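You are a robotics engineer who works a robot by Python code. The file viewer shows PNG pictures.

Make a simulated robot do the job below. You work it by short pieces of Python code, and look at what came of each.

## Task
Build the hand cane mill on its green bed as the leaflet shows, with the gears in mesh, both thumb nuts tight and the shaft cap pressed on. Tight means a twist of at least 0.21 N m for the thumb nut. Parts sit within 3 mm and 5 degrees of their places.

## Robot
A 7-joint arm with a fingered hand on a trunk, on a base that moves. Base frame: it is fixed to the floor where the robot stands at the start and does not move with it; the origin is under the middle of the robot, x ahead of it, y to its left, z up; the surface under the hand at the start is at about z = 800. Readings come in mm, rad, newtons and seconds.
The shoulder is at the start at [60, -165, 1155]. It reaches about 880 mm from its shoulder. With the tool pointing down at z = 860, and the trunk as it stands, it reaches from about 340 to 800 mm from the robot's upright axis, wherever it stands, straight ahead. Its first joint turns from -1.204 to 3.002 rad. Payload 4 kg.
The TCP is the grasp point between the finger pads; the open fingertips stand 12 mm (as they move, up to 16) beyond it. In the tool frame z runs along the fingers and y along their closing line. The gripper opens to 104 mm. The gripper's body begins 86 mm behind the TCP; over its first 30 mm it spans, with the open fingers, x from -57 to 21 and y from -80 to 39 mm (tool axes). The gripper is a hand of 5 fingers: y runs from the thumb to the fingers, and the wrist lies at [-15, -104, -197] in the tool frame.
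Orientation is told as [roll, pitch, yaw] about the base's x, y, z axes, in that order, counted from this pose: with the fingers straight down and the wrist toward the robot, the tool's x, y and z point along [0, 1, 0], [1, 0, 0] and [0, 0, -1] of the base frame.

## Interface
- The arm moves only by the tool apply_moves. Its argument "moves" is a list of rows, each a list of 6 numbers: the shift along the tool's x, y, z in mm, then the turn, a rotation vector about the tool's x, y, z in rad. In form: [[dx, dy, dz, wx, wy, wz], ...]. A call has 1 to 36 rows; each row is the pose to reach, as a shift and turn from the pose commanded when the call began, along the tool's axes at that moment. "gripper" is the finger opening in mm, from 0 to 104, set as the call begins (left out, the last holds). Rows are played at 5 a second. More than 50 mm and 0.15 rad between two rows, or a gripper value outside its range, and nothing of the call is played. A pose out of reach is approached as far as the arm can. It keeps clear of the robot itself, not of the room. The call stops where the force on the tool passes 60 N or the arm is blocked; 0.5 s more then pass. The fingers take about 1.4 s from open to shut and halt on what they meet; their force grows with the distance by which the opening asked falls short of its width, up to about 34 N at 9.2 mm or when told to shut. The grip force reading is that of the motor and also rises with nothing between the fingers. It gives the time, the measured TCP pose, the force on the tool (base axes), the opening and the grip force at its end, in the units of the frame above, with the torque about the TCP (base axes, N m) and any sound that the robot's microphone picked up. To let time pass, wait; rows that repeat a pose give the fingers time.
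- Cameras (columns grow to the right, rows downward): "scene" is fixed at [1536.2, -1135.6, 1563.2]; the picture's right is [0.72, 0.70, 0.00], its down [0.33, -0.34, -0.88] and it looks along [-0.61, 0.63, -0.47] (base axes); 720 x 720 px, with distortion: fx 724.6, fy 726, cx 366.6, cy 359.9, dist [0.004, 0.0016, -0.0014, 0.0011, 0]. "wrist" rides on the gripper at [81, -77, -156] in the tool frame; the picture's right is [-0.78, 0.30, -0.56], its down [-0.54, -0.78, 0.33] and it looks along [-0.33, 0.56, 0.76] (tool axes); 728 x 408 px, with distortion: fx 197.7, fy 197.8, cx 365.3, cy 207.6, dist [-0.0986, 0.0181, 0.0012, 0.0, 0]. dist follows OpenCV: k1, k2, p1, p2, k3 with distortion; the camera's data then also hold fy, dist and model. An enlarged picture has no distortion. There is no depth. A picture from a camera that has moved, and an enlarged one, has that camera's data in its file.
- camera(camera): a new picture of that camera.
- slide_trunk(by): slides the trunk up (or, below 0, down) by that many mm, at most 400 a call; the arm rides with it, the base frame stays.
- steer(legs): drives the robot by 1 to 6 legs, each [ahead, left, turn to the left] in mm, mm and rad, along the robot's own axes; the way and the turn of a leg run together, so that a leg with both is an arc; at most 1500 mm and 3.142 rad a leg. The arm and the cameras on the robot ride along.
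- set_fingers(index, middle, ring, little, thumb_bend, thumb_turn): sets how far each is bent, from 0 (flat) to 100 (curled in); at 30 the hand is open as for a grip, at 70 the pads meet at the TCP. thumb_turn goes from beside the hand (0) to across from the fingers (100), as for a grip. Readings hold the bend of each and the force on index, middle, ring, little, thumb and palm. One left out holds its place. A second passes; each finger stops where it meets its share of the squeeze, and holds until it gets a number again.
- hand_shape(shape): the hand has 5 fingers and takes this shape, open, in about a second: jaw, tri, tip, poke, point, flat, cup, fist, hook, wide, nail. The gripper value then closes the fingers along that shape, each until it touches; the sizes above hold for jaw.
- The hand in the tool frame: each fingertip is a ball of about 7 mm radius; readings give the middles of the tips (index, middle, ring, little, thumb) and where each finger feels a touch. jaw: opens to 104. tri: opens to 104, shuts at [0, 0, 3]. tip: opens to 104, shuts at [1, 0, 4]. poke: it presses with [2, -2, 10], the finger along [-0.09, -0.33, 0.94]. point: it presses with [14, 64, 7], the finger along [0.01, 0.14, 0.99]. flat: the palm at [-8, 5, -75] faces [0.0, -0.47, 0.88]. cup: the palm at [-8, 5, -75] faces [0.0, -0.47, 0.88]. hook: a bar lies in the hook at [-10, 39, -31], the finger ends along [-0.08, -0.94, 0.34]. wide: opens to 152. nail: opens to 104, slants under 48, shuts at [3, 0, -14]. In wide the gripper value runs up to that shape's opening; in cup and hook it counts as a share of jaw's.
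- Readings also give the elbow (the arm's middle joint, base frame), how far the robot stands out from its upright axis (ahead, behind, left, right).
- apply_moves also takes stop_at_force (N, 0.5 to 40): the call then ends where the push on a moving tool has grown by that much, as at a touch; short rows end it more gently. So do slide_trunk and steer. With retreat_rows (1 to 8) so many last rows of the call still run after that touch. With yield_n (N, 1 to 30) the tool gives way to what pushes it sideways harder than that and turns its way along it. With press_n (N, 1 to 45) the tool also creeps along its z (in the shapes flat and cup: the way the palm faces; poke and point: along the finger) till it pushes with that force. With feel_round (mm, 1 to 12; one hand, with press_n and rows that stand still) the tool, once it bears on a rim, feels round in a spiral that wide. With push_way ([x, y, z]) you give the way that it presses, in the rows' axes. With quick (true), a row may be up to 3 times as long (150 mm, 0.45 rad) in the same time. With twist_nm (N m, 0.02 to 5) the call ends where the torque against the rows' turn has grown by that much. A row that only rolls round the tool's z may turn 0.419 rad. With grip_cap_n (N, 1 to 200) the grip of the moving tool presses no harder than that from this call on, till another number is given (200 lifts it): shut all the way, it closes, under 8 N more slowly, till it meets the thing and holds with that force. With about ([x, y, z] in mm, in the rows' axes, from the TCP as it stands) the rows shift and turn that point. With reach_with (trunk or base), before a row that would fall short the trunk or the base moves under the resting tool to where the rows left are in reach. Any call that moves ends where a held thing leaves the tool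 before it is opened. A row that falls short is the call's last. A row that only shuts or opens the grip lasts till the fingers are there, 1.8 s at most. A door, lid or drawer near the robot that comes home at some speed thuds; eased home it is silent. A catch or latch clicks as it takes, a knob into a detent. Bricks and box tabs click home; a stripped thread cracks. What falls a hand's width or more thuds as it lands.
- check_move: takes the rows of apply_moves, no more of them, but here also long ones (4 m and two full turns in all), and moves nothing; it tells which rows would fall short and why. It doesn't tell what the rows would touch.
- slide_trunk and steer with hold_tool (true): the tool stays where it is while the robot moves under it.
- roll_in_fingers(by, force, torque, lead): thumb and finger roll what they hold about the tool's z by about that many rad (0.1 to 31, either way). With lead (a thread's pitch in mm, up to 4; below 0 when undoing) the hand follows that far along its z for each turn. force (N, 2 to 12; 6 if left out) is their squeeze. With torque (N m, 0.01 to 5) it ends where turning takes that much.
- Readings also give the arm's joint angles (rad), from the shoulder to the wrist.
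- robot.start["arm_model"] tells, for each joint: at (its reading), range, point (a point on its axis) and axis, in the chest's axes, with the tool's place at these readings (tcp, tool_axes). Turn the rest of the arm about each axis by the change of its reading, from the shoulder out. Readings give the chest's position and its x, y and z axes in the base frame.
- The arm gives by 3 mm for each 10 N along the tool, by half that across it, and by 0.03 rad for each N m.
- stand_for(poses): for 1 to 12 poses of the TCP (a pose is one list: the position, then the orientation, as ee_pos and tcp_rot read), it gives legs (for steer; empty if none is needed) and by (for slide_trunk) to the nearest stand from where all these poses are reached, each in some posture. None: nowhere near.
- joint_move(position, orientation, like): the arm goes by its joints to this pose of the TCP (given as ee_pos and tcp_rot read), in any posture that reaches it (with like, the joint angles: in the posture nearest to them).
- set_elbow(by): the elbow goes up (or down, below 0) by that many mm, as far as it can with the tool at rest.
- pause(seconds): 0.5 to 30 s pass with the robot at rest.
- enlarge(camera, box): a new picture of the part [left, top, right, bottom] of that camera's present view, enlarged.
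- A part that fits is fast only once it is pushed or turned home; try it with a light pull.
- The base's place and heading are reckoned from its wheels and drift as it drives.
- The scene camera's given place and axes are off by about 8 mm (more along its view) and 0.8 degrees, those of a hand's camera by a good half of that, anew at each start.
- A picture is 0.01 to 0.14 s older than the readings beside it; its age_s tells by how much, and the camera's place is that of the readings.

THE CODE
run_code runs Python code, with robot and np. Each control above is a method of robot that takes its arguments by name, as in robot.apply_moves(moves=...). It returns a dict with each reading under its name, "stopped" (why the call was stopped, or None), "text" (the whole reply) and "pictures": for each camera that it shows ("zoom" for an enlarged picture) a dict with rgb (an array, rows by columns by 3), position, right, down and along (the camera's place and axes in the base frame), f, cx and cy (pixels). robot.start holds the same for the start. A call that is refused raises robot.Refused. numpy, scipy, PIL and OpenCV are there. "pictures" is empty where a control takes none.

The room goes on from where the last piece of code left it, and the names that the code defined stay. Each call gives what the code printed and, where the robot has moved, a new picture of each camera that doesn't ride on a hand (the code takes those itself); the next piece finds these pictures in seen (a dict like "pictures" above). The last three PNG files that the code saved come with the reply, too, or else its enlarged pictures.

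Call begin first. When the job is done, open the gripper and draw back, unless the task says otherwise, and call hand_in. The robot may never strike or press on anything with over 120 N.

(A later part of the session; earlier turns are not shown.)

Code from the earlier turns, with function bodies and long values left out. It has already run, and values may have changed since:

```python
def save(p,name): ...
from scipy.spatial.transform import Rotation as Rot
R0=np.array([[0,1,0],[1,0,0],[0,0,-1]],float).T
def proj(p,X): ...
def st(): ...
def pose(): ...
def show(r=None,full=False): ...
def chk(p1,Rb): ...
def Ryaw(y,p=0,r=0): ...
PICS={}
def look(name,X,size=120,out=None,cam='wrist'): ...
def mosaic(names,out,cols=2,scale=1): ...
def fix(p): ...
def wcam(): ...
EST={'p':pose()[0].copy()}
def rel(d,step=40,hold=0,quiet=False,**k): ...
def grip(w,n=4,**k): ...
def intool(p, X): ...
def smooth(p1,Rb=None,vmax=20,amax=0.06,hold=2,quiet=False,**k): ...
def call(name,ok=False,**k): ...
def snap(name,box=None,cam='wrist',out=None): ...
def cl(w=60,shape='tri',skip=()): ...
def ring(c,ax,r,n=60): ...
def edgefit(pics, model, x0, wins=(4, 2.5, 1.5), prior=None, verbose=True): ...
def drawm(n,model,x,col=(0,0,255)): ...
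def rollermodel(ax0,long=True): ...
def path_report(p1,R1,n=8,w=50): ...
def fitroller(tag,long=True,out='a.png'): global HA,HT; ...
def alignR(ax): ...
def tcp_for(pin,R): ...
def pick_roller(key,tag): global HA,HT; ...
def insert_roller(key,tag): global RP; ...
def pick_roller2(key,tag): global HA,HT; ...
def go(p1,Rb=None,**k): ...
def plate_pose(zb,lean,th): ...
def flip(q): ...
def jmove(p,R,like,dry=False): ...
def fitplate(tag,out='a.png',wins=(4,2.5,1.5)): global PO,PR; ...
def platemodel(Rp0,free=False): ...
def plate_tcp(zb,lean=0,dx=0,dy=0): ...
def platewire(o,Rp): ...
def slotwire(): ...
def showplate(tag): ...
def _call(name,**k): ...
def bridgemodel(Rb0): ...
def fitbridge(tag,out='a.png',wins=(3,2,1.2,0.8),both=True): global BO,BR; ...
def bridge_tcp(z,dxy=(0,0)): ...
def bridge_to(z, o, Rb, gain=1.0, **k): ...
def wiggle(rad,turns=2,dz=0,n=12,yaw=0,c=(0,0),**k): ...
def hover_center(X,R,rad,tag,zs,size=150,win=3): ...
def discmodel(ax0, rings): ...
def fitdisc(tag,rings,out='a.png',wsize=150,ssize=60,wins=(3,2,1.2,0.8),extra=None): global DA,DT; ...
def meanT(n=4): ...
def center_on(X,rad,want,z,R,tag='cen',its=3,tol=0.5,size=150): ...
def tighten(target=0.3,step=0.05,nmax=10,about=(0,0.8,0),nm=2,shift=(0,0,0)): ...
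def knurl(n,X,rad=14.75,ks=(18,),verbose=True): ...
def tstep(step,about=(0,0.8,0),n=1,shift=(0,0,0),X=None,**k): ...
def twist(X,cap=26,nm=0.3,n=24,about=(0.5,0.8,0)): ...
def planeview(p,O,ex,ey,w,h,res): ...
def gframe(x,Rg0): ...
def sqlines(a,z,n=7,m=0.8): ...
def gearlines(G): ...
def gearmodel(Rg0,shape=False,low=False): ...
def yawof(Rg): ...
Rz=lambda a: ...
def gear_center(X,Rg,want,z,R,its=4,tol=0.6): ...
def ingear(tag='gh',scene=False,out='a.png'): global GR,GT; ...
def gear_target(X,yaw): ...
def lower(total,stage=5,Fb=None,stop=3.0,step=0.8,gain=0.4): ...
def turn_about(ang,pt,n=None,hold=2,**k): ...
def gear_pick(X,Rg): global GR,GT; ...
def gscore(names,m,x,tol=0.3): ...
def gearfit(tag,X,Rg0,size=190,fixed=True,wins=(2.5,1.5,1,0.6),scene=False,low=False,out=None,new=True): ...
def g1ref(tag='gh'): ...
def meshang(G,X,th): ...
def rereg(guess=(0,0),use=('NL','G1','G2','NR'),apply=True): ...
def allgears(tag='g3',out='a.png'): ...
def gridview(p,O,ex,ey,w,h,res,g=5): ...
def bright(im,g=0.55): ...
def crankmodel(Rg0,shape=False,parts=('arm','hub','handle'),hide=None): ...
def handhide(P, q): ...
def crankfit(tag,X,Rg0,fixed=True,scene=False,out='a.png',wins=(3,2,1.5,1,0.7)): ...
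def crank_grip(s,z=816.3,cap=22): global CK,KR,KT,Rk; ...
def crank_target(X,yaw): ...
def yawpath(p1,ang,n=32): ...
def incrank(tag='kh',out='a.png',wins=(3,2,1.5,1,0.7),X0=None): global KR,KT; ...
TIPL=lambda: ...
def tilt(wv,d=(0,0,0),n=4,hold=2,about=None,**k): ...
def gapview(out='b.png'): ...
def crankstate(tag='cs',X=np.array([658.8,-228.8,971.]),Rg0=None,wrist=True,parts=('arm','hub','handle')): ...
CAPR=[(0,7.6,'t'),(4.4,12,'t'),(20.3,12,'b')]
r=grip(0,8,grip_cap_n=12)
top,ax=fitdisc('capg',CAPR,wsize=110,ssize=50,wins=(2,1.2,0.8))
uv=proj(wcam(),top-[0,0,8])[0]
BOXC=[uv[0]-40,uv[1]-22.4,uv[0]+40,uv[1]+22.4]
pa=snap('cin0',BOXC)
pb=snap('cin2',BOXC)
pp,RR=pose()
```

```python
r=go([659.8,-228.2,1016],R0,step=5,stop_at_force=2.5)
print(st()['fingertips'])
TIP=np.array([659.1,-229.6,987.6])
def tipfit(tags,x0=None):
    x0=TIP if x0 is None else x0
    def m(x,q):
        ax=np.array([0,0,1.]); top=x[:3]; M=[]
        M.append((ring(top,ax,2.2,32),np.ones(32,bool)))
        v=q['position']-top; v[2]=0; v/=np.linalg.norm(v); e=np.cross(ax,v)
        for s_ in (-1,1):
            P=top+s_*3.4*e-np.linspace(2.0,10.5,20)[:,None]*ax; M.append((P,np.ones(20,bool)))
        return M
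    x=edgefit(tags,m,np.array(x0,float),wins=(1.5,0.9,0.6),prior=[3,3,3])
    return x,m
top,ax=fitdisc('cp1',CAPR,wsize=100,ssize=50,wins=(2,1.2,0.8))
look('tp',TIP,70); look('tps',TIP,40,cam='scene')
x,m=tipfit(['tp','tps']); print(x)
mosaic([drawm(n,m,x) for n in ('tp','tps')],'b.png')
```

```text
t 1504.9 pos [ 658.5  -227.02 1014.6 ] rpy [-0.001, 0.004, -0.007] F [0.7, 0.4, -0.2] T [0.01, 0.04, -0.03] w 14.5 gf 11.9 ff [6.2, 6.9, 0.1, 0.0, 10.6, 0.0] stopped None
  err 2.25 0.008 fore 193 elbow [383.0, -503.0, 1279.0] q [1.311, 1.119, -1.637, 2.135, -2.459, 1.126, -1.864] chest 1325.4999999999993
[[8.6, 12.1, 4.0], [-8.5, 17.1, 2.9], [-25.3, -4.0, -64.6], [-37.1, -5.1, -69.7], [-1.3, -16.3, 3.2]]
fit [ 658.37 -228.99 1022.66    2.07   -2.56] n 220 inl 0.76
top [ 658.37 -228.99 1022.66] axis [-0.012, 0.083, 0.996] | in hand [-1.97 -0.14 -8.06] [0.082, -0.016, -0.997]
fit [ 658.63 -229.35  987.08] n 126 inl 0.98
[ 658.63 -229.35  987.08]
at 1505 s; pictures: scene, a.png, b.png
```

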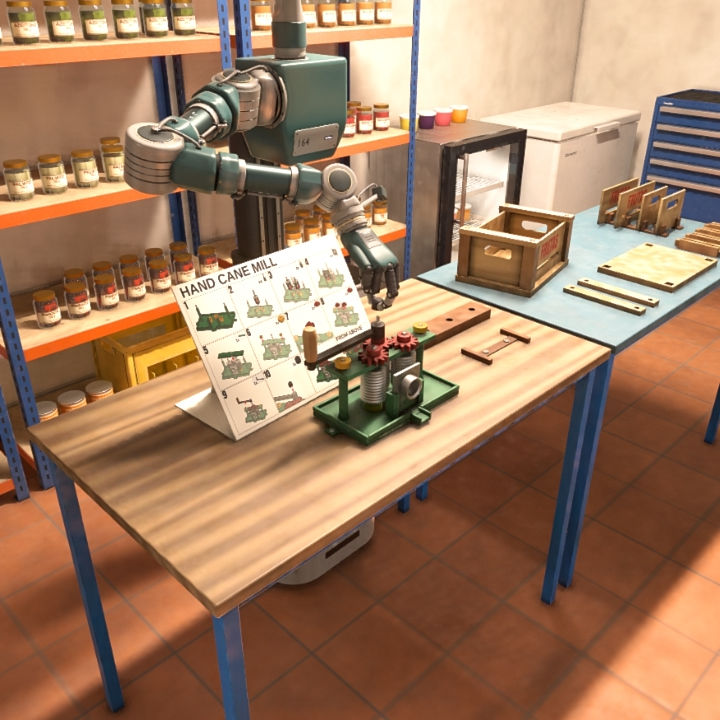

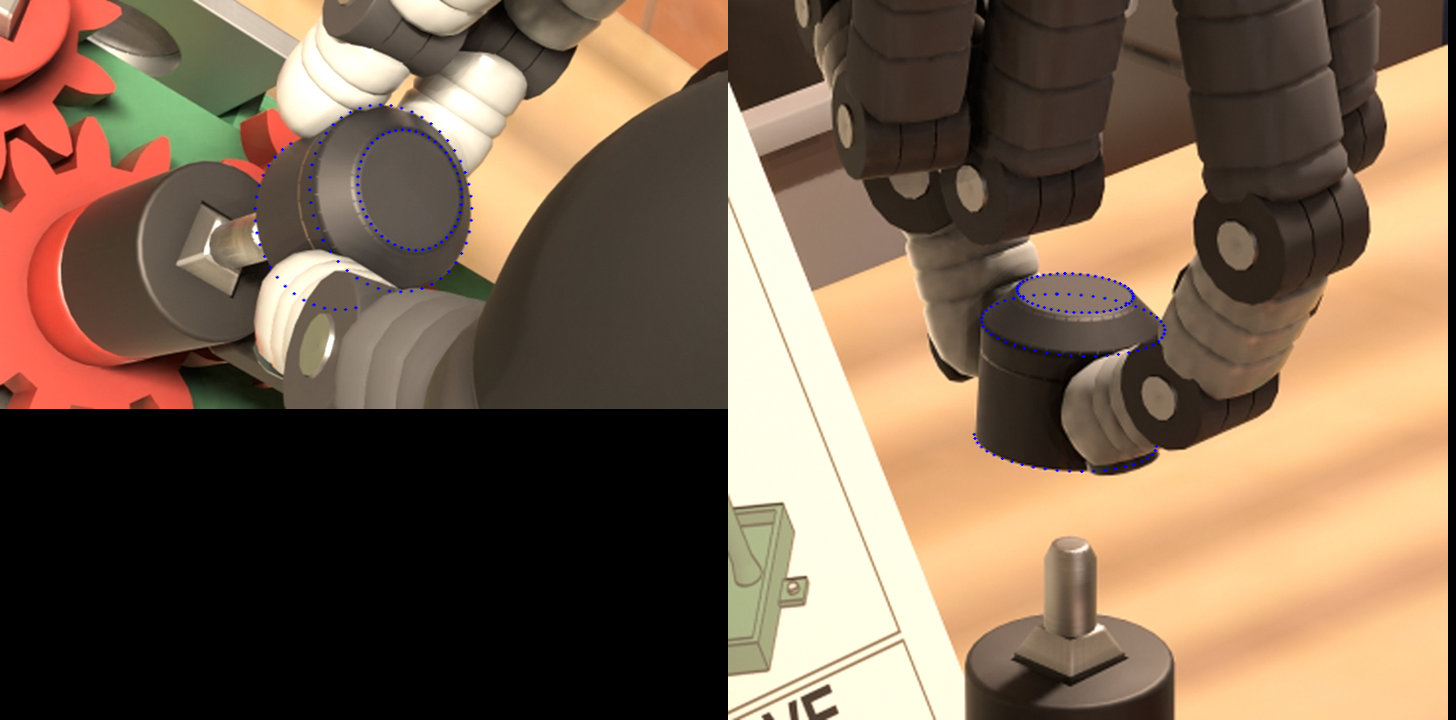

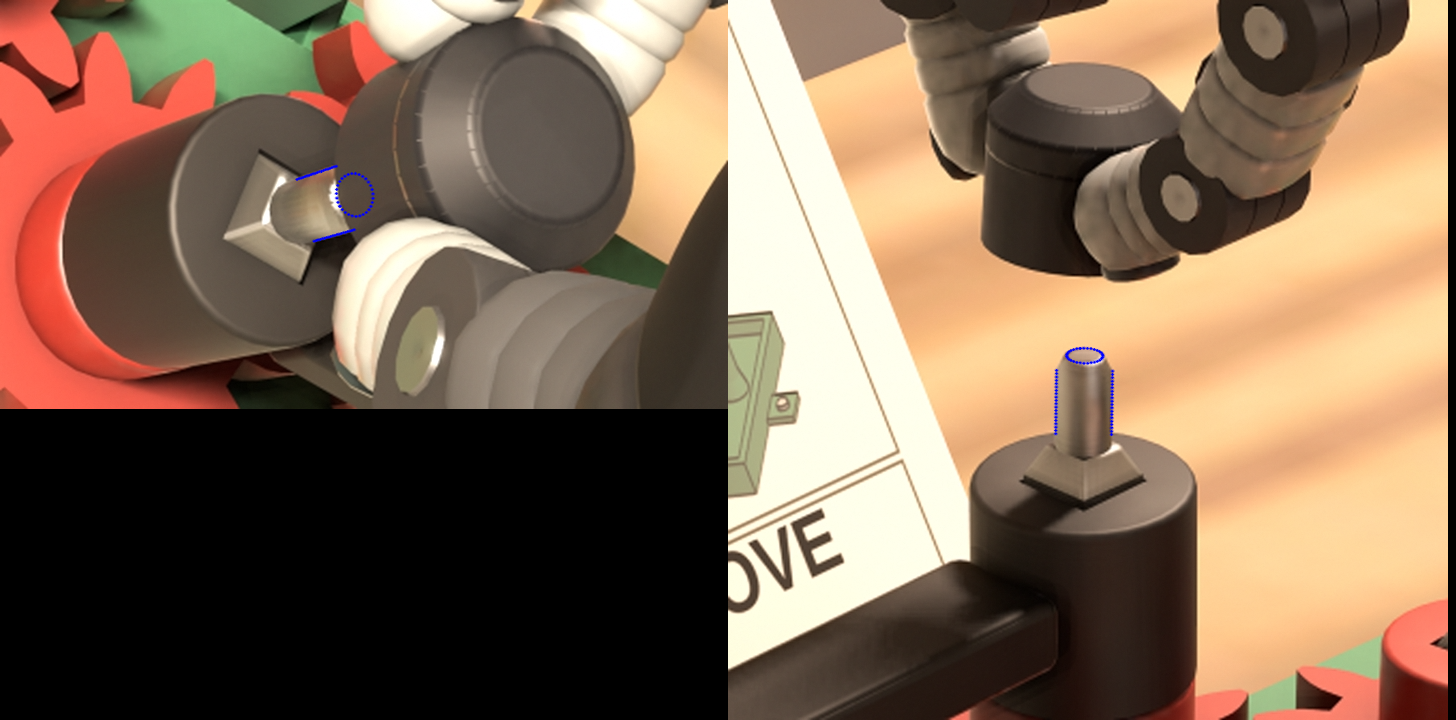

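```python
def capparts(top,ax,dims,q):
    rt,d1,R_,H=dims; M=[]
    v=q['position']-top; v=v-(v@ax)*ax; v/=np.linalg.norm(v); e=np.cross(ax,v)
    th=np.linspace(0,2*np.pi,60,endpoint=False); D=np.cos(th)[:,None]*v+np.sin(th)[:,None]*e
    sc=q['cam']=='scene'
    M.append((top+rt*D,np.ones(60,bool)))
    M.append((top-d1*ax+R_*D,(np.cos(th)>0.1) if sc else (np.cos(th)<-0.05)))
    M.append((top-H*ax+R_*D,np.cos(th)>0.15))
    dist=np.linalg.norm(np.cross(q['position']-top,ax)); a=R_/dist
    for s_ in (-1,1):
        P=top+R_*(s_*e*np.sqrt(1-a*a)+v*a)-np.linspace(d1+1,H-1,20)[:,None]*ax; M.append((P,np.ones(20,bool)))
    return M
ims=[]
for n in ('caps','capc','caph0','caph1'):
    def m(x,q): return capparts(np.array([x[0],x[1],820.9]),np.array([0,0,1.]),x[2:6],q)
    x=edgefit([n],m,np.array([819,58,7.6,4.4,11.8,20.3]),wins=(1.5,1,0.6,0.4),prior=[5,5,3,3,3,3]); ims.append(drawm(n,m,x))
mosaic(ims[:2],'a.png'); mosaic(ims[2:],'b.png')
```

```text
fit [818.14  57.96   7.82   3.59  11.9   20.08] n 162 inl 1.0
fit [818.64  58.15   7.56   4.47  11.96  19.99] n 162 inl 1.0
fit [819.16  58.31   7.44   3.97  11.81  19.96] n 161 inl 1.0
fit [819.4   57.88   7.5    4.07  11.95  19.85] n 161 inl 1.0
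at 1505 s; pictures: a.png, b.png
```

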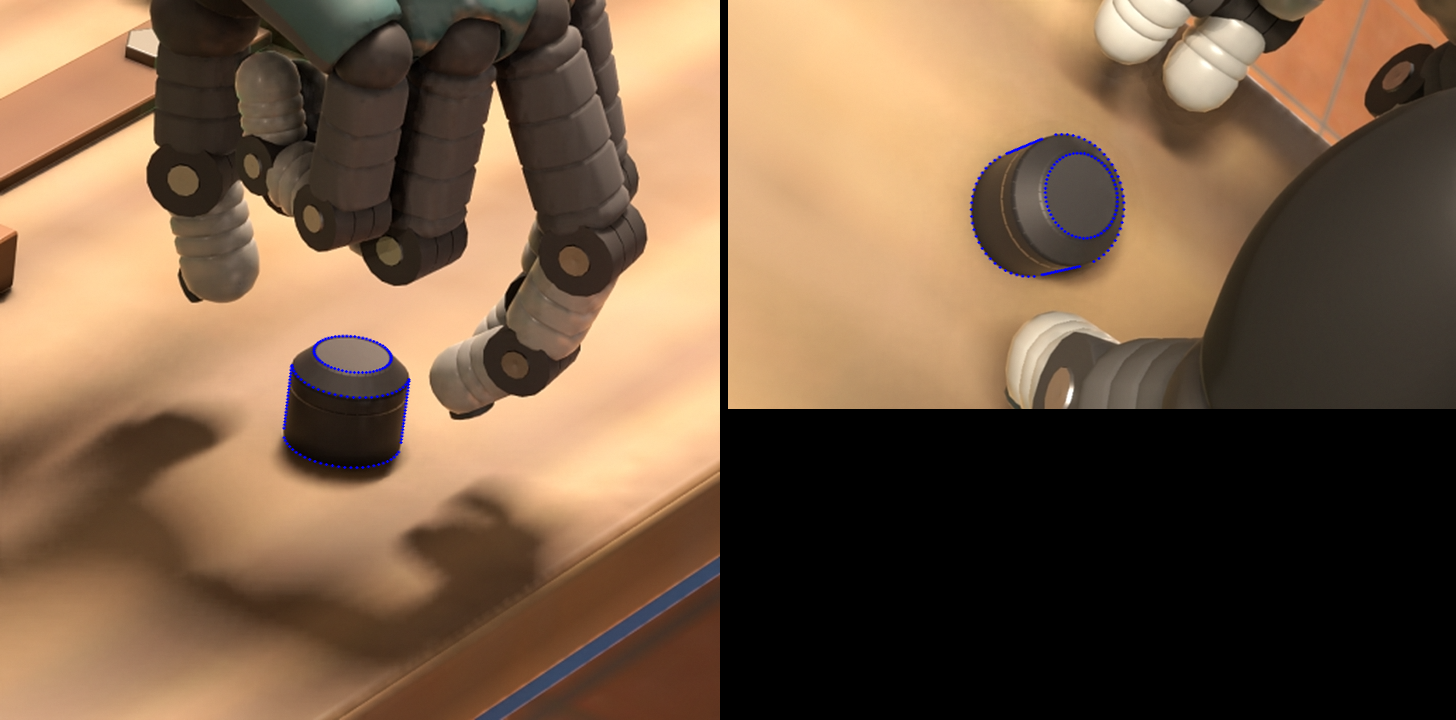

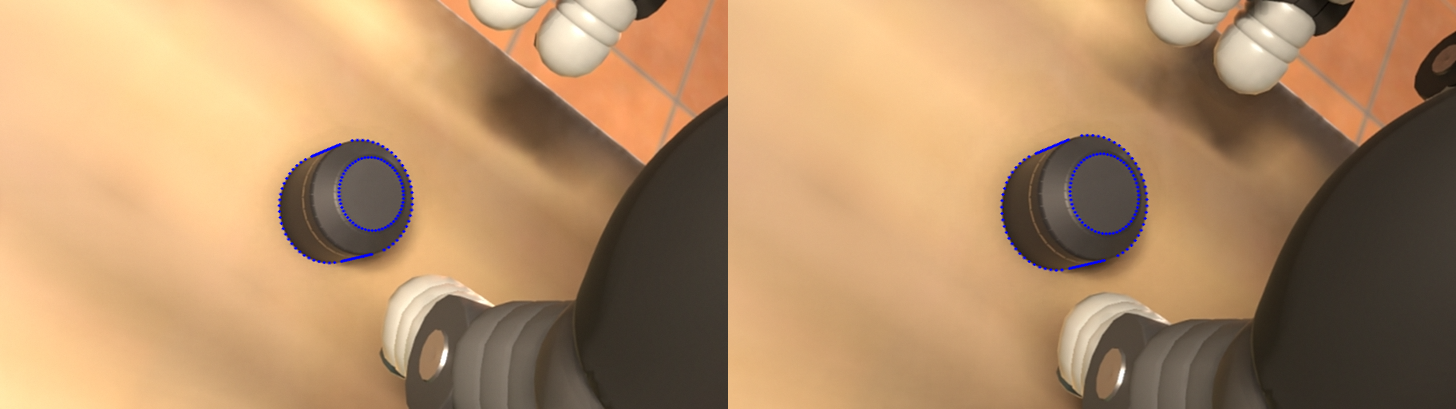

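```python
DIM=(7.6,4.0,11.92,20.0)
def occl(P,q):
    pp,RR=q['tcp']; tips=np.array(q['state']['fingertips'],float); ok=np.ones(len(P),bool)
    ends={0:np.array([2,22,-14.]),1:np.array([-2,22,-14.]),4:np.array([0,-12,-25.])}
    for i in (0,1,4):
        for s_ in np.linspace(0,1,7):
            c=pp+RR@(tips[i]+ends[i]*s_); d=P-q['position']; L=np.linalg.norm(d,axis=1); d=d/L[:,None]
            t=d@(c-q['position']); dist=np.linalg.norm(q['position']+d*t[:,None]-c,axis=1)
            ok&=~((dist<9.3+3*s_)&(t<L+3))
    return ok
def capaxis(x): ax=np.array([x[3]/100,x[4]/100,1.]); return ax/np.linalg.norm(ax)
def capm(x,q):
    ax=capaxis(x); M=capparts(x[:3]+10*ax,ax,DIM,q)
    return [(P,v&occl(P,q)) if q.get('held',True) else (P,v) for P,v in M]
def capfit(tags,x0,prior=[3,3,3,10,10],wins=(1.5,1,0.6,0.4),out='a.png'):
    x=edgefit(tags,capm,np.array(x0,float),wins=wins,prior=prior); ax=capaxis(x)
    print(' top',x[:3]+10*ax,'bottom',x[:3]-10*ax,'axis',ax.round(3).tolist())
    if out: mosaic([drawm(n,capm,x) for n in tags],out)
    return x
print(fix(PICS['cp1']).keys())
x0=[658.5,-229.6,1012.4,0,4]
xw=capfit(['cp1'],x0,out=None); xs=capfit(['cp1s'],x0,out=None); xc=capfit(['cp1','cp1s'],x0)
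xw=capfit(['tp'],x0,out=None); xs=capfit(['tps'],x0,out=None); xc=capfit(['tp','tps'],x0,out='b.png')
print('on table'); capfit(['capg'],[819,57,810.8,0,0],out=None); capfit(['capgs'],[819,57,810.8,0,0],out=None); capfit(['cin0'],[819,57,810.8,0,0],out=None);
```

```text
dict_keys(['position', 'right', 'down', 'along', 'f', 'cx', 'cy', 'age_s', 'rgb', 'tcp', 'cam', 'state'])
fit [ 658.72 -230.1  1011.83   -1.78    8.6 ] n 108 inl 0.96
 top [ 658.54 -229.25 1021.79] bottom [ 658.89 -230.96 1001.86] axis [-0.018, 0.086, 0.996]
fit [ 662.43 -233.85 1015.06   -0.99    6.62] n 118 inl 0.99
 top [ 662.33 -233.19 1025.04] bottom [ 662.53 -234.51 1005.09] axis [-0.01, 0.066, 0.998]
fit [ 658.37 -229.73 1012.55   -0.96    7.46] n 224 inl 0.99
 top [ 658.28 -228.99 1022.52] bottom [ 658.47 -230.47 1002.58] axis [-0.01, 0.074, 0.997]
fit [ 658.7  -229.99 1012.04   -1.39    8.4 ] n 110 inl 0.95
 top [ 658.56 -229.15 1022.01] bottom [ 658.83 -230.82 1002.08] axis [-0.014, 0.084, 0.996]
fit [ 660.36 -231.78 1013.83   -0.4     6.39] n 118 inl 1.0
 top [ 660.32 -231.14 1023.81] bottom [ 660.4  -232.42 1003.85] axis [-0.004, 0.064, 0.998]
fit [ 658.42 -229.77 1012.64    0.03    6.4 ] n 222 inl 0.99
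 top [ 658.43 -229.13 1022.62] bottom [ 658.42 -230.41 1002.66] axis [0.0, 0.064, 0.998]
on table
fit [820.1   55.59 811.74  -2.78   5.5 ] n 112 inl 1.0
 top [819.82  56.14 821.73] bottom [820.38  55.04 801.76] axis [-0.028, 0.055, 0.998]
fit [843.84  15.41 836.78  -2.73   4.98] n 141 inl 0.98
 top [843.56  15.91 846.76] bottom [844.11  14.91 826.8 ] axis [-0.027, 0.05, 0.998]
fit [820.12  55.63 811.7   -2.71   5.59] n 111 inl 1.0
 top [819.85  56.18 821.68] bottom [820.39  55.07 801.72] axis [-0.027, 0.056, 0.998]
at 1505 s; pictures: a.png, b.png
```

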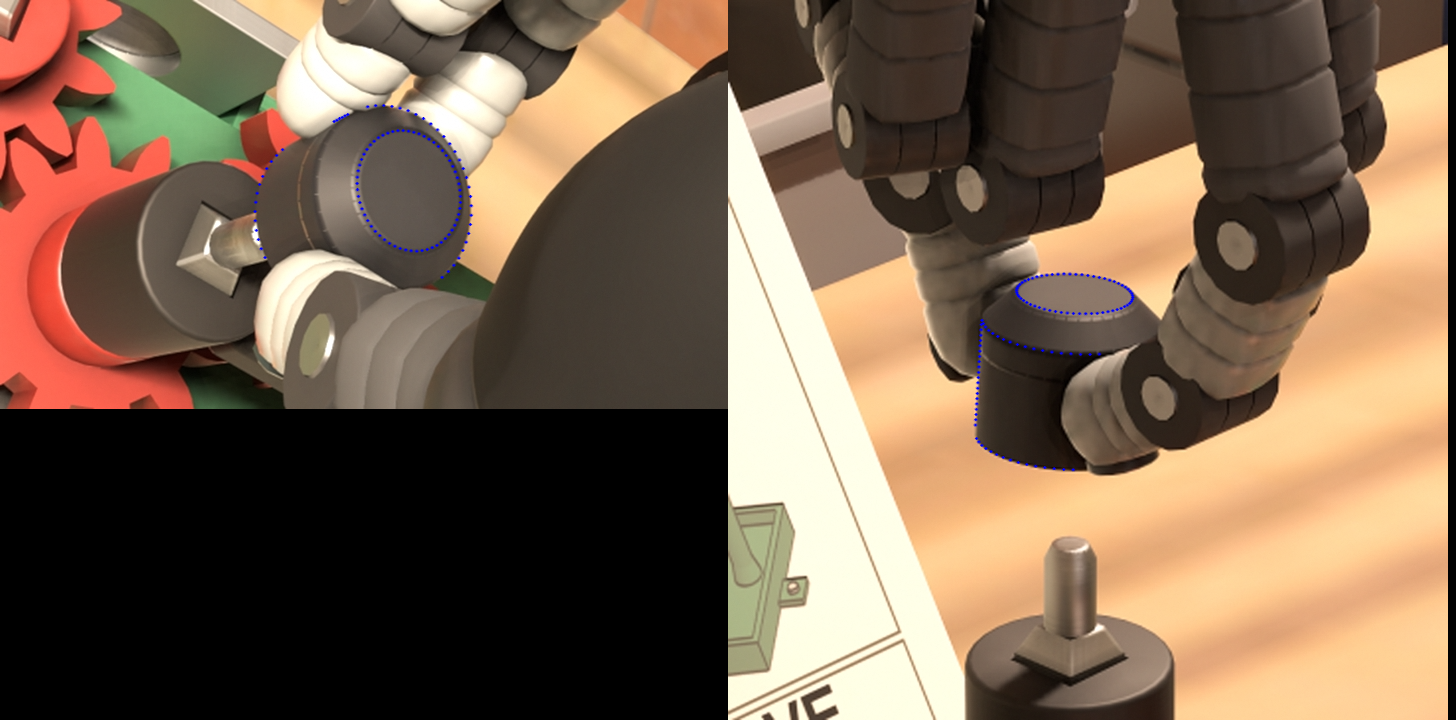

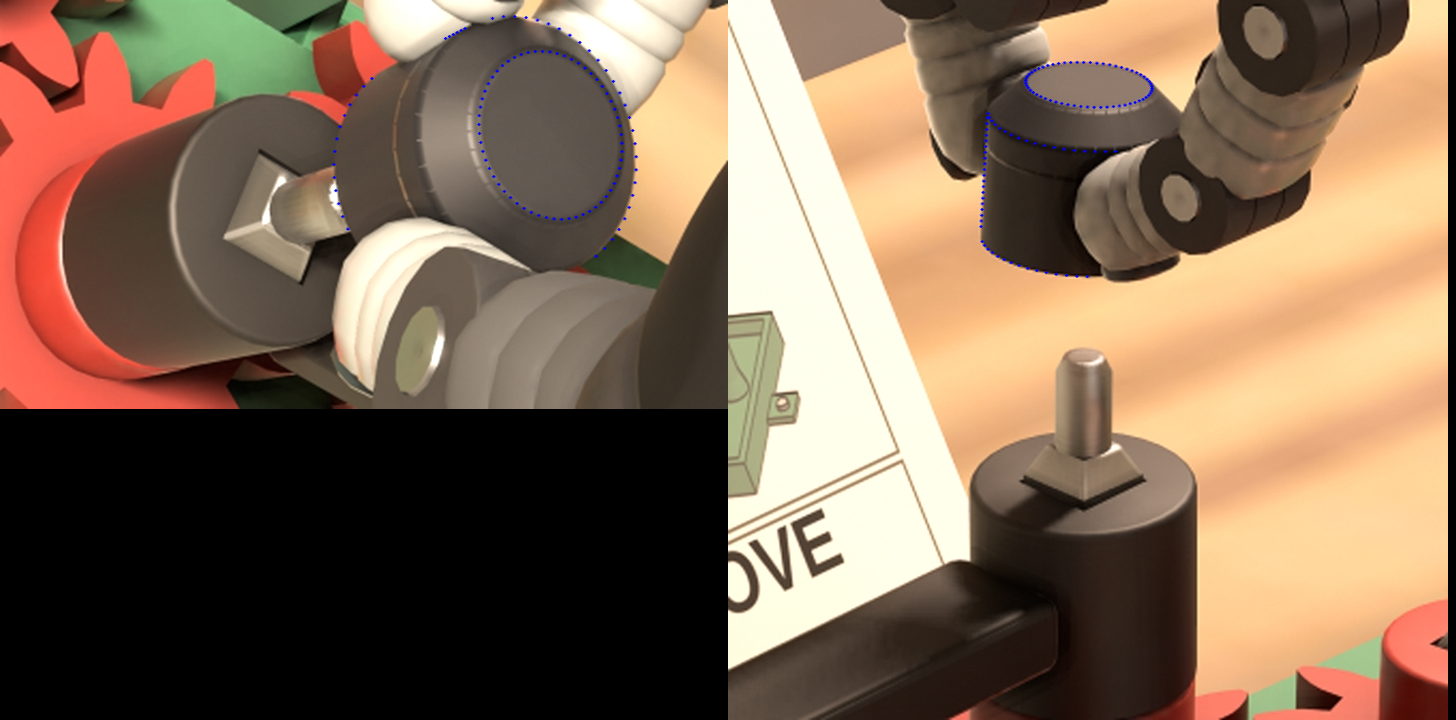

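```python
pp,RR=pose()
CB=RR.T@(np.array([658.45,-230.45,1002.6])-pp); CA=RR.T@np.array([-0.008,0.072,0.997]); print(CB,CA)
RC=Rot.from_rotvec([0.076,0.008,0]).as_matrix()@RR
tgt=np.array([658.63,-229.35,995])-RC@CB; print(tgt); print(chk(tgt-[0,0,20],RC))
EST['p']=pp.copy()
r=go(tgt,RC,step=1.5,stop_at_force=2.5)
def capnow(tag='cn',out='a.png',tip=True):
    global CB,CA
    pp,RR=pose(); b=pp+RR@CB; ax=RR@CA; c=b+10*ax
    look(tag,c-[0,0,8],80); look(tag+'s',c-[0,0,10],44,cam='scene')
    x=capfit([tag,tag+'s'],np.r_[c,100*ax[0]/ax[2],100*ax[1]/ax[2]],out=out); ax=capaxis(x)
    CB=RR.T@(x[:3]-10*ax-pp); CA=RR.T@ax; print(' in hand',CB,CA.round(3).tolist(),'tips',np.array(st()['fingertips'])[[0,1,4]].tolist())
    return x[:3]-10*ax,ax
b,ax=capnow()
```

```text
[-3.42  0.02 12.  ] [ 0.07 -0.01 -1.  ]
[ 658.78 -226.84 1007.23]
every row is in reach
fingertips at the last pose, as now bent (base frame): [[666.0, -234.0, 985.0], [670.0, -252.0, 985.0], [649.0, -273.0, 1051.0], [648.0, -285.0, 1055.0], [638.0, -243.0, 985.0]]
t 1506.5 pos [ 658.92 -227.91 1008.8 ] rpy [0.075, 0.009, -0.005] F [0.0, 0.3, -0.5] T [-0.02, 0.0, 0.01] w 15.0 gf 12.4 ff [5.9, 7.3, 0.1, 0.0, 11.1, 0.0] stopped None
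  err 1.91 0.0038 fore 188 elbow [373.0, -509.0, 1278.0] q [1.285, 1.148, -1.63, 2.11, -2.435, 1.025, -1.866] chest 1325.4999999999993
fit [ 659.49 -230.98 1005.86    2.41    0.76] n 198 inl 0.98
 top [ 659.73 -230.91 1015.86] bottom [ 659.25 -231.06  995.87] axis [0.024, 0.008, 1.0]
 in hand [-4.11  0.46 12.66] [0.083, 0.015, -0.996] tips [[8.6, 12.1, 4.0], [-8.5, 17.1, 2.9], [-0.4, -16.0, 1.3]]
at 1507 s; pictures: scene, a.png
```

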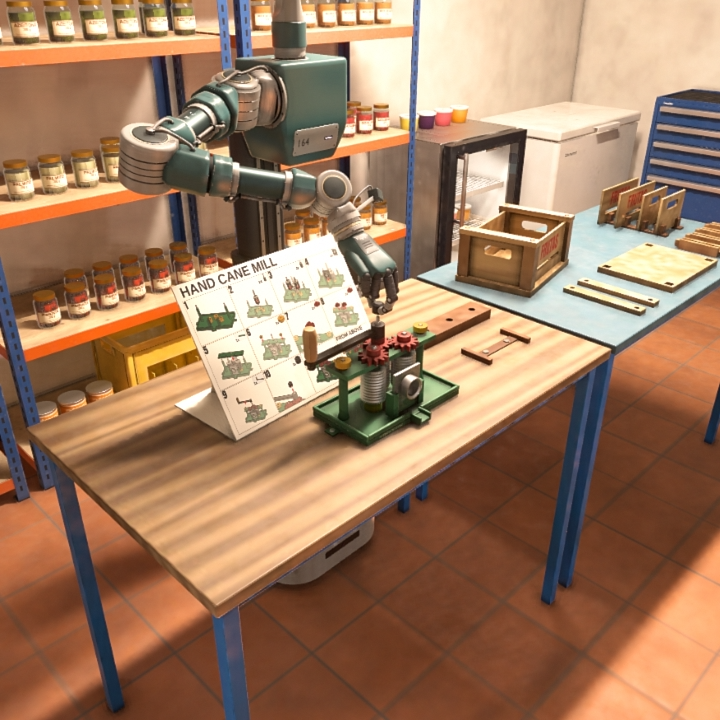

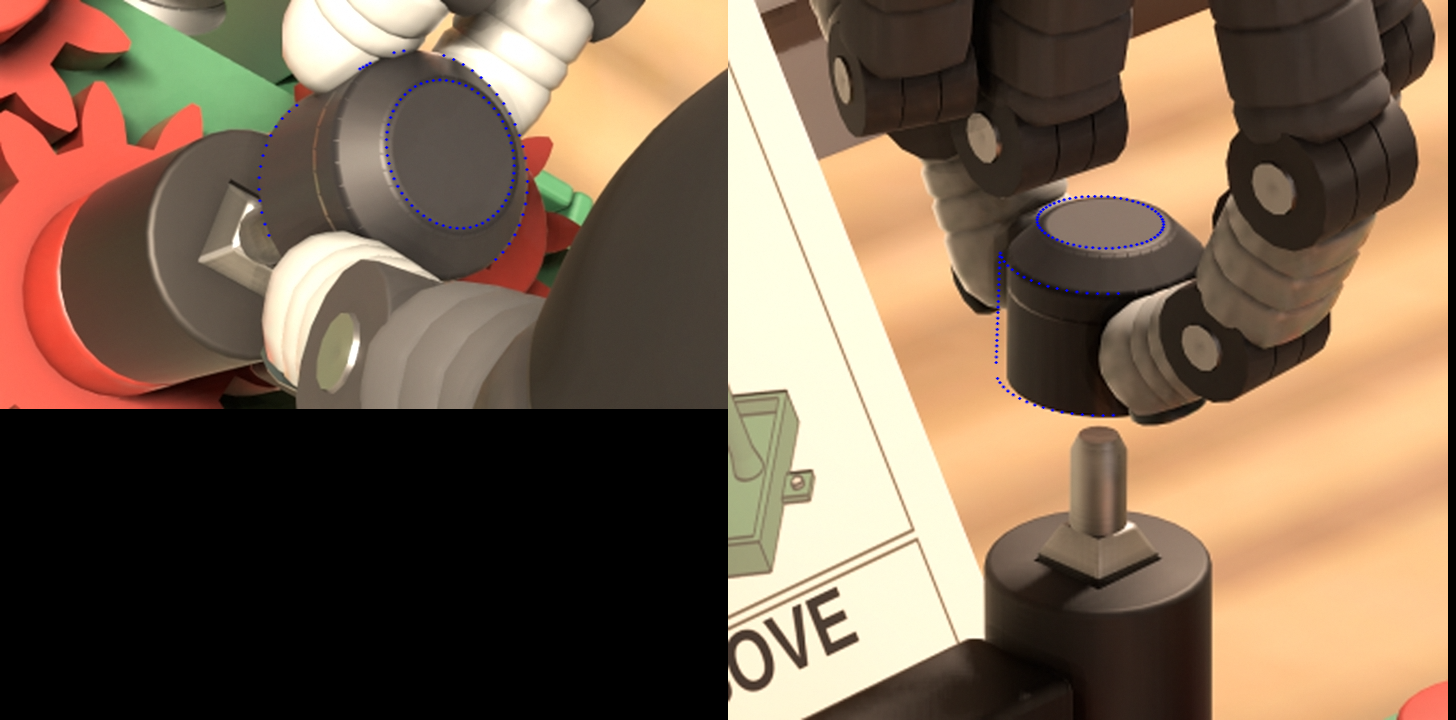

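```python
def hubparts(x,q):
    ax=np.array([x[3]/100,x[4]/100,1.]); ax/=np.linalg.norm(ax); top=np.array(x[:3]); R_=x[5]
    v=q['position']-top; v=v-(v@ax)*ax; v/=np.linalg.norm(v); e=np.cross(ax,v)
    th=np.linspace(0,2*np.pi,72,endpoint=False); D=np.cos(th)[:,None]*v+np.sin(th)[:,None]*e; M=[]
    M.append((top-0.6*ax+R_*D,np.cos(th)<-0.02))
    M.append((top-x[6]*ax+R_*D,np.cos(th)>0.15))
    dist=np.linalg.norm(np.cross(q['position']-top,ax)); a=R_/dist
    for s_ in (-1,1):
        P=top+R_*(s_*e*np.sqrt(1-a*a)+v*a)-np.linspace(1.5,23,30)[:,None]*ax; M.append((P,np.ones(30,bool)))
    return M
HUB0=np.array([658.8,-229,970.3,0,-5,13.3,26])
xh=edgefit(['tp','tps','hs'],hubparts,HUB0,wins=(1.5,1,0.6,0.4),prior=[3,3,3,5,5,2,2])
mosaic([drawm(n,hubparts,xh) for n in ('tp','tps')],'a.png')
def reanchor(tag):
    p=PICS[tag]; q=fix(p)
    def m(d,q_): return hubparts(np.r_[xh[:3]+d,xh[3:]],q_)
    d=edgefit([tag],m,np.zeros(3),wins=(1.5,1,0.6,0.4),prior=[0.5,0.5,0.5])
    return d,m
d,m=reanchor('cn'); save(dict(rgb=drawm('cn',m,d)),'b.png')
for n in ('cp1','hw','cns'): reanchor(n)
```

```text
fit [ 658.92 -229.63  970.62    1.51   -4.18   13.88   26.45] n 335 inl 1.0
fit [-0.79 -1.01  0.86] n 116 inl 1.0
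fit [-0.05 -0.17 -0.34] n 118 inl 1.0
fit [ 0.58 -1.05 -0.29] n 131 inl 1.0
fit [-0.05  0.07  0.03] n 77 inl 1.0
at 1507 s; pictures: a.png, b.png
```

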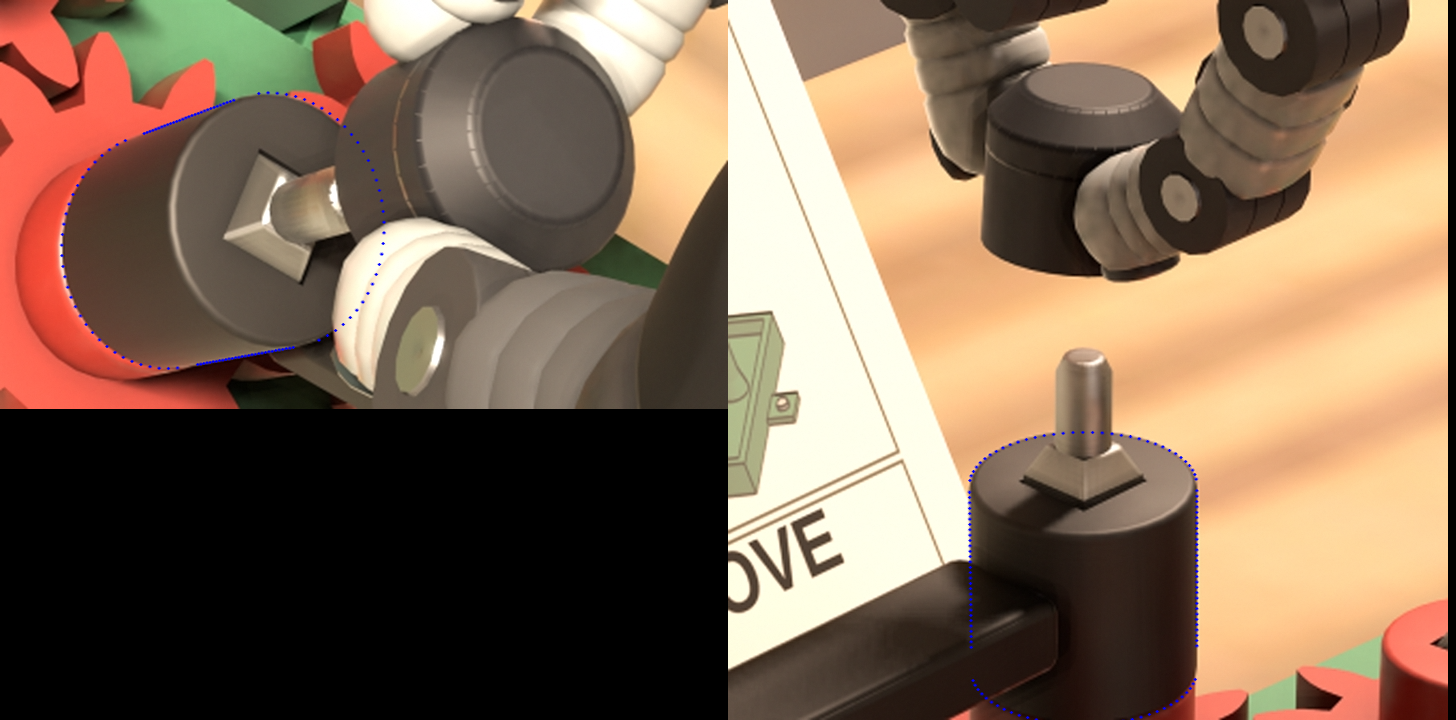

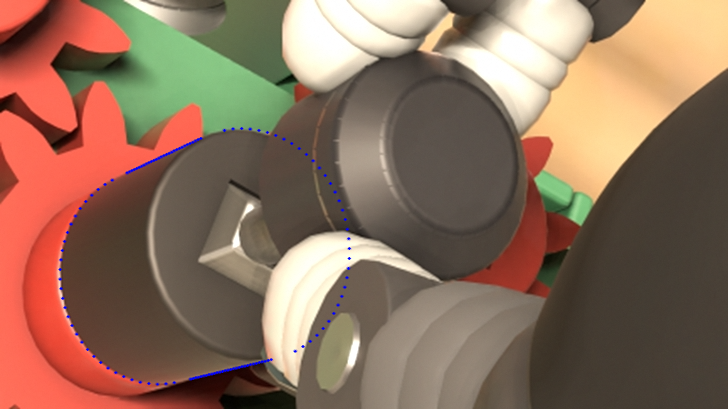

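```python
def hubvis(x,q):
    M=hubparts(x,q)
    if q['cam']=='scene': return M
    pp,RR=q['tcp']; cc=pp+RR@(CB+10*CA); out=[]
    for P,v in M:
        d=P-q['position']; d/=np.linalg.norm(d,axis=1)[:,None]; t=d@(cc-q['position']); dist=np.linalg.norm(q['position']+d*t[:,None]-cc,axis=1)
        out.append((P,v&occl(P,q)&(dist>16.5)))
    return out
def capnow(tag='cn',out='a.png',new=True):
    global CB,CA
    pp,RR=pose(); b=pp+RR@CB; ax=RR@CA; c=b+10*ax
    if new: look(tag,(c+np.array([659,-229,960]))/2,90); look(tag+'s',c-[0,0,12],44,cam='scene')
    def mh(d,q_): return hubvis(np.r_[xh[:3]+d,xh[3:]],q_)
    d=edgefit([tag],mh,np.zeros(3),wins=(1.5,1,0.6,0.4),prior=[0.5,0.5,0.5])
    def m(x,q): return capm(np.r_[x[:3]+d,x[3:]] if q['cam']!='scene' else x,q)
    x=edgefit([tag,tag+'s'],m,np.r_[c-d,100*ax[0]/ax[2],100*ax[1]/ax[2]],wins=(1.5,1,0.6,0.4),prior=[3,3,3,10,10]); ax=capaxis(x); b=x[:3]-10*ax
    mosaic([drawm(n,m,x) for n in (tag,tag+'s')],out)
    CB=RR.T@(b+d-pp); CA=RR.T@ax
    print(' bottom',b,'top',b+20*ax,'axis',ax.round(3).tolist(),'| in hand',CB,CA.round(3).tolist(),'tips',np.array(st()['fingertips'])[[0,1,4]].tolist())
    return b,ax
b,ax=capnow(new=False)
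# tip relative to the hub in the picture where the tip is in full view
d,_=reanchor('hw')
def tipm(x,q): 
    x=np.array(x)+(d if q['cam']!='scene' else 0); ax=np.array([0,0,1.]); top=x[:3]; M=[(ring(top,ax,2.2,32),np.ones(32,bool))]
    v=q['position']-top; v[2]=0; v/=np.linalg.norm(v); e=np.cross(ax,v)
    for s_ in (-1,1): M.append((top+s_*3.4*e-np.linspace(2.0,10.5,20)[:,None]*ax,np.ones(20,bool)))
    return M
xt=edgefit(['cin2','tps','cns'],tipm,TIP,wins=(1.2,0.8,0.5),prior=[3,3,3]); mosaic([drawm(n,tipm,xt) for n in ('cin2','tps')],'b.png')
```

```text
fit [-0.79 -1.01  0.88] n 95 inl 1.0
fit [ 659.95 -229.82 1005.53    2.15   -0.87] n 212 inl 1.0
 bottom [ 659.74 -229.73  995.53] top [ 660.17 -229.91 1015.53] axis [0.021, -0.009, 1.0] | in hand [-3.75  0.16 12.13] [0.066, 0.013, -0.998] tips [[8.6, 12.1, 4.0], [-8.5, 17.1, 2.9], [-0.4, -16.0, 1.3]]
fit [ 0.58 -1.05 -0.29] n 131 inl 1.0
fit [ 658.92 -229.64  987.25] n 218 inl 0.99
at 1507 s; pictures: a.png, b.png
```

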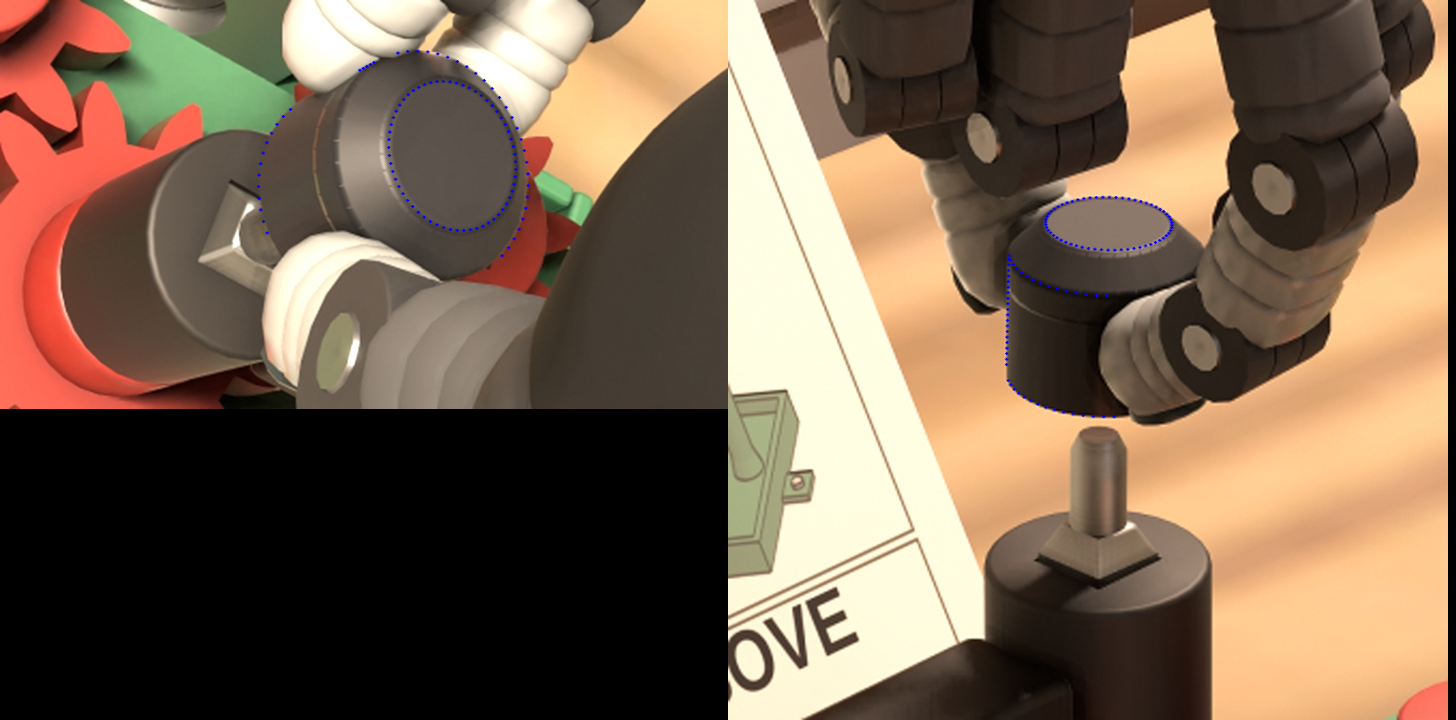

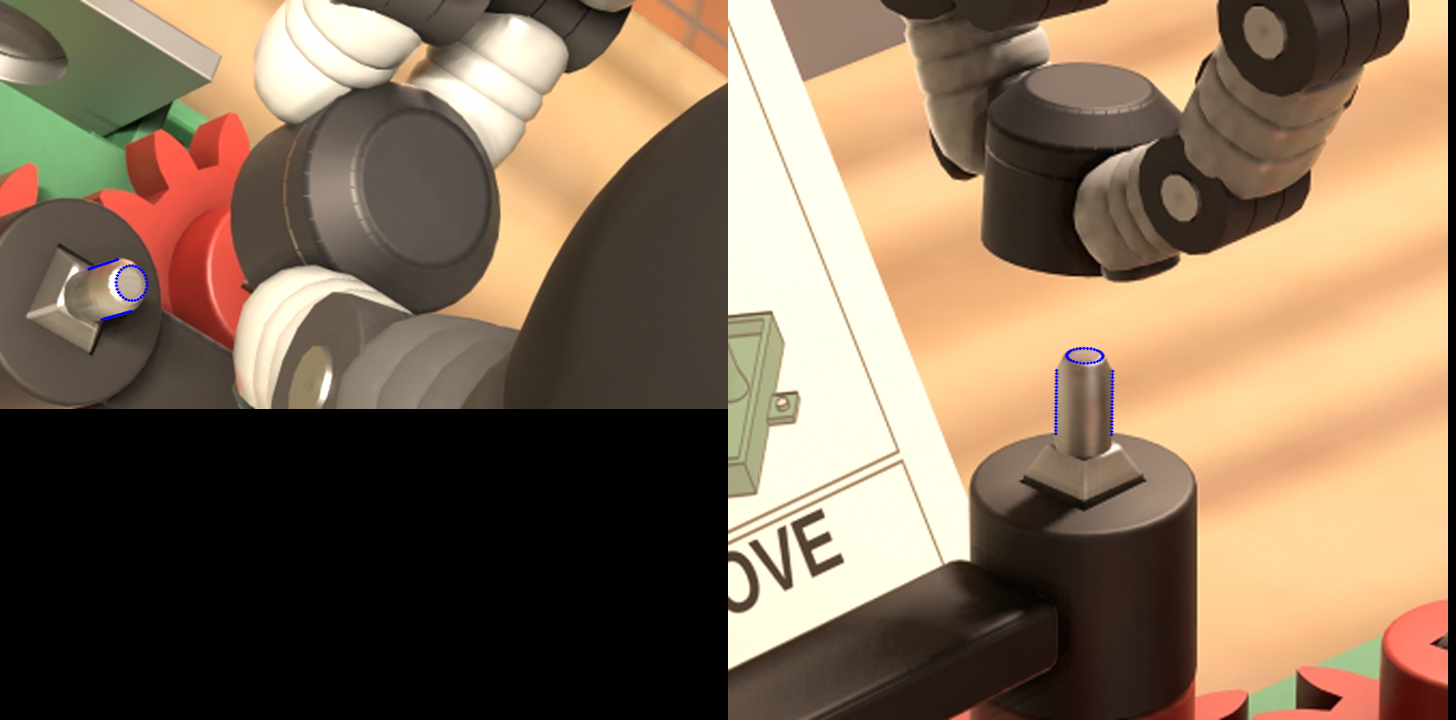

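```python
TIP=xt.copy()
T_,Fb=meanT(3); print(Fb)
def nudge(d,wv=(0,0,0),n=6,**k):
    _,Ra=pose(); d=np.array(d,float); wv=np.array(wv,float)
    rows=[list(np.r_[Ra.T@d,Ra.T@wv]*(i+1)/n) for i in range(n)]
    r=call('apply_moves',moves=rows+[rows[-1]]*2,about=list(map(float,CB)),**k); show(); return r
r=nudge([-0.7,0.1,-5],[0,-0.012,0],stop_at_force=2.5)
b,ax=capnow(); print('off',b-TIP)
```

```text
[ 0.03  0.11 -0.07]
t 1509.8 pos [ 657.82 -227.84 1002.1 ] rpy [0.074, -0.004, -0.004] F [-0.3, -0.7, -0.3] T [-0.04, -0.01, -0.01] w 15.0 gf 12.4 ff [5.8, 7.5, 0.0, 0.1, 11.2, 0.0] stopped None
fit [ 0.24 -0.74  0.3 ] n 82 inl 1.0
fit [ 658.07 -229.52  999.94    0.2    -0.69] n 222 inl 1.0
 bottom [ 658.05 -229.45  989.94] top [ 658.09 -229.59 1009.94] axis [0.002, -0.007, 1.0] | in hand [-3.22  0.43 11.66] [0.067, 0.006, -0.998] tips [[8.6, 12.1, 4.0], [-8.5, 17.1, 2.9], [-0.4, -16.0, 1.3]]
off [-0.87  0.19  2.68]
at 1510 s; pictures: scene, a.png
```

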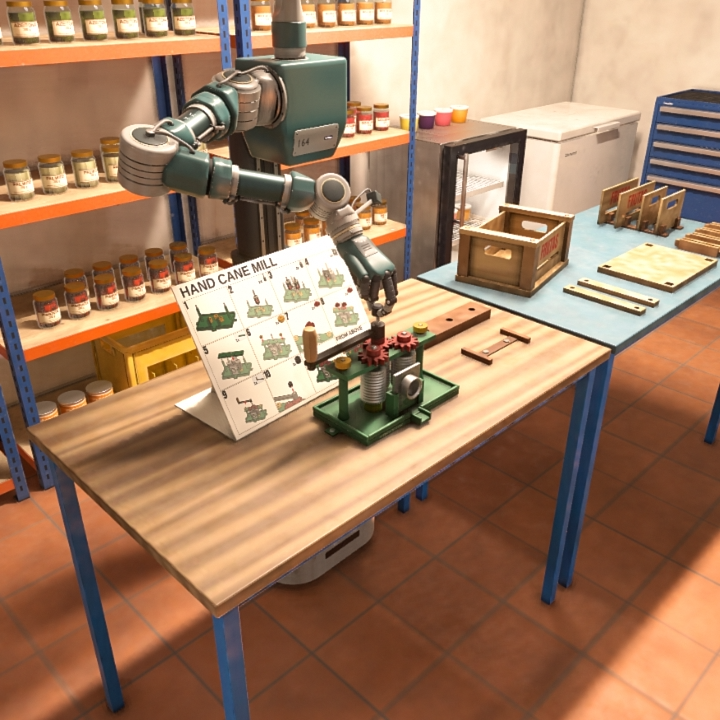

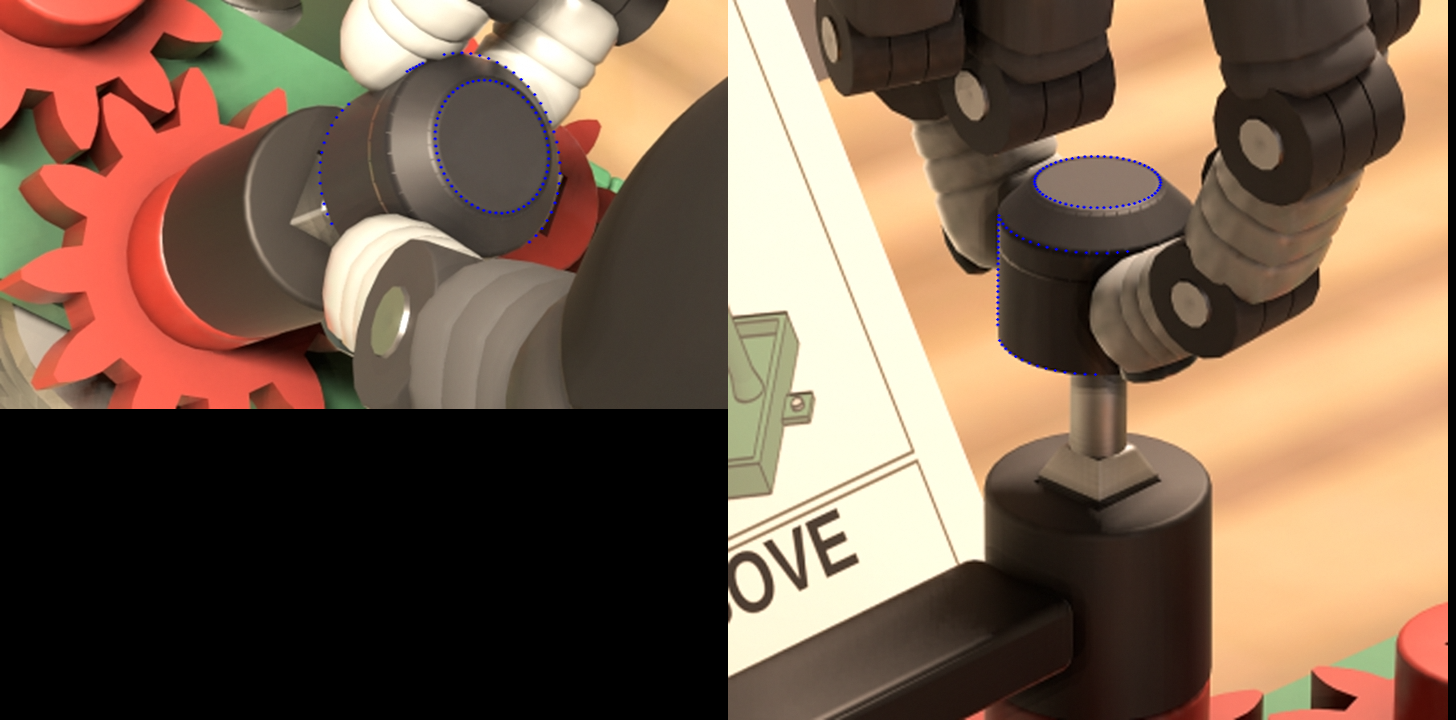

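```python
r=nudge([0.5,0,-1.5],stop_at_force=2.5,n=3)
b,ax=capnow(); print('off',b-TIP)
if np.linalg.norm((b-TIP)[:2])<0.8:
    r=nudge([0,0,-4],stop_at_force=2.0,n=10); print(meanT(2)[1]-Fb)
    b,ax=capnow(); print('off',b-TIP)
```

```text
t 1511.0 pos [ 659.92 -228.09 1001.8 ] rpy [0.074, -0.002, -0.004] F [-0.2, 0.5, -0.4] T [-0.01, 0.01, 0.02] w 15.0 gf 12.2 ff [5.9, 7.5, 0.0, 0.0, 11.1, 0.0] stopped None
fit [ 0.88 -1.6   0.99] n 82 inl 1.0
fit [ 659.62 -229.27  999.      0.3    -1.17] n 218 inl 1.0
 bottom [ 659.59 -229.16  989.  ] top [ 659.65 -229.39 1009.  ] axis [0.003, -0.012, 1.0] | in hand [-3.53  0.53 11.58] [0.062, 0.005, -0.998] tips [[8.6, 12.1, 4.0], [-8.5, 17.1, 2.9], [-0.4, -16.0, 1.3]]
off [0.67 0.48 1.75]
at 1511 s; pictures: scene, a.png
```

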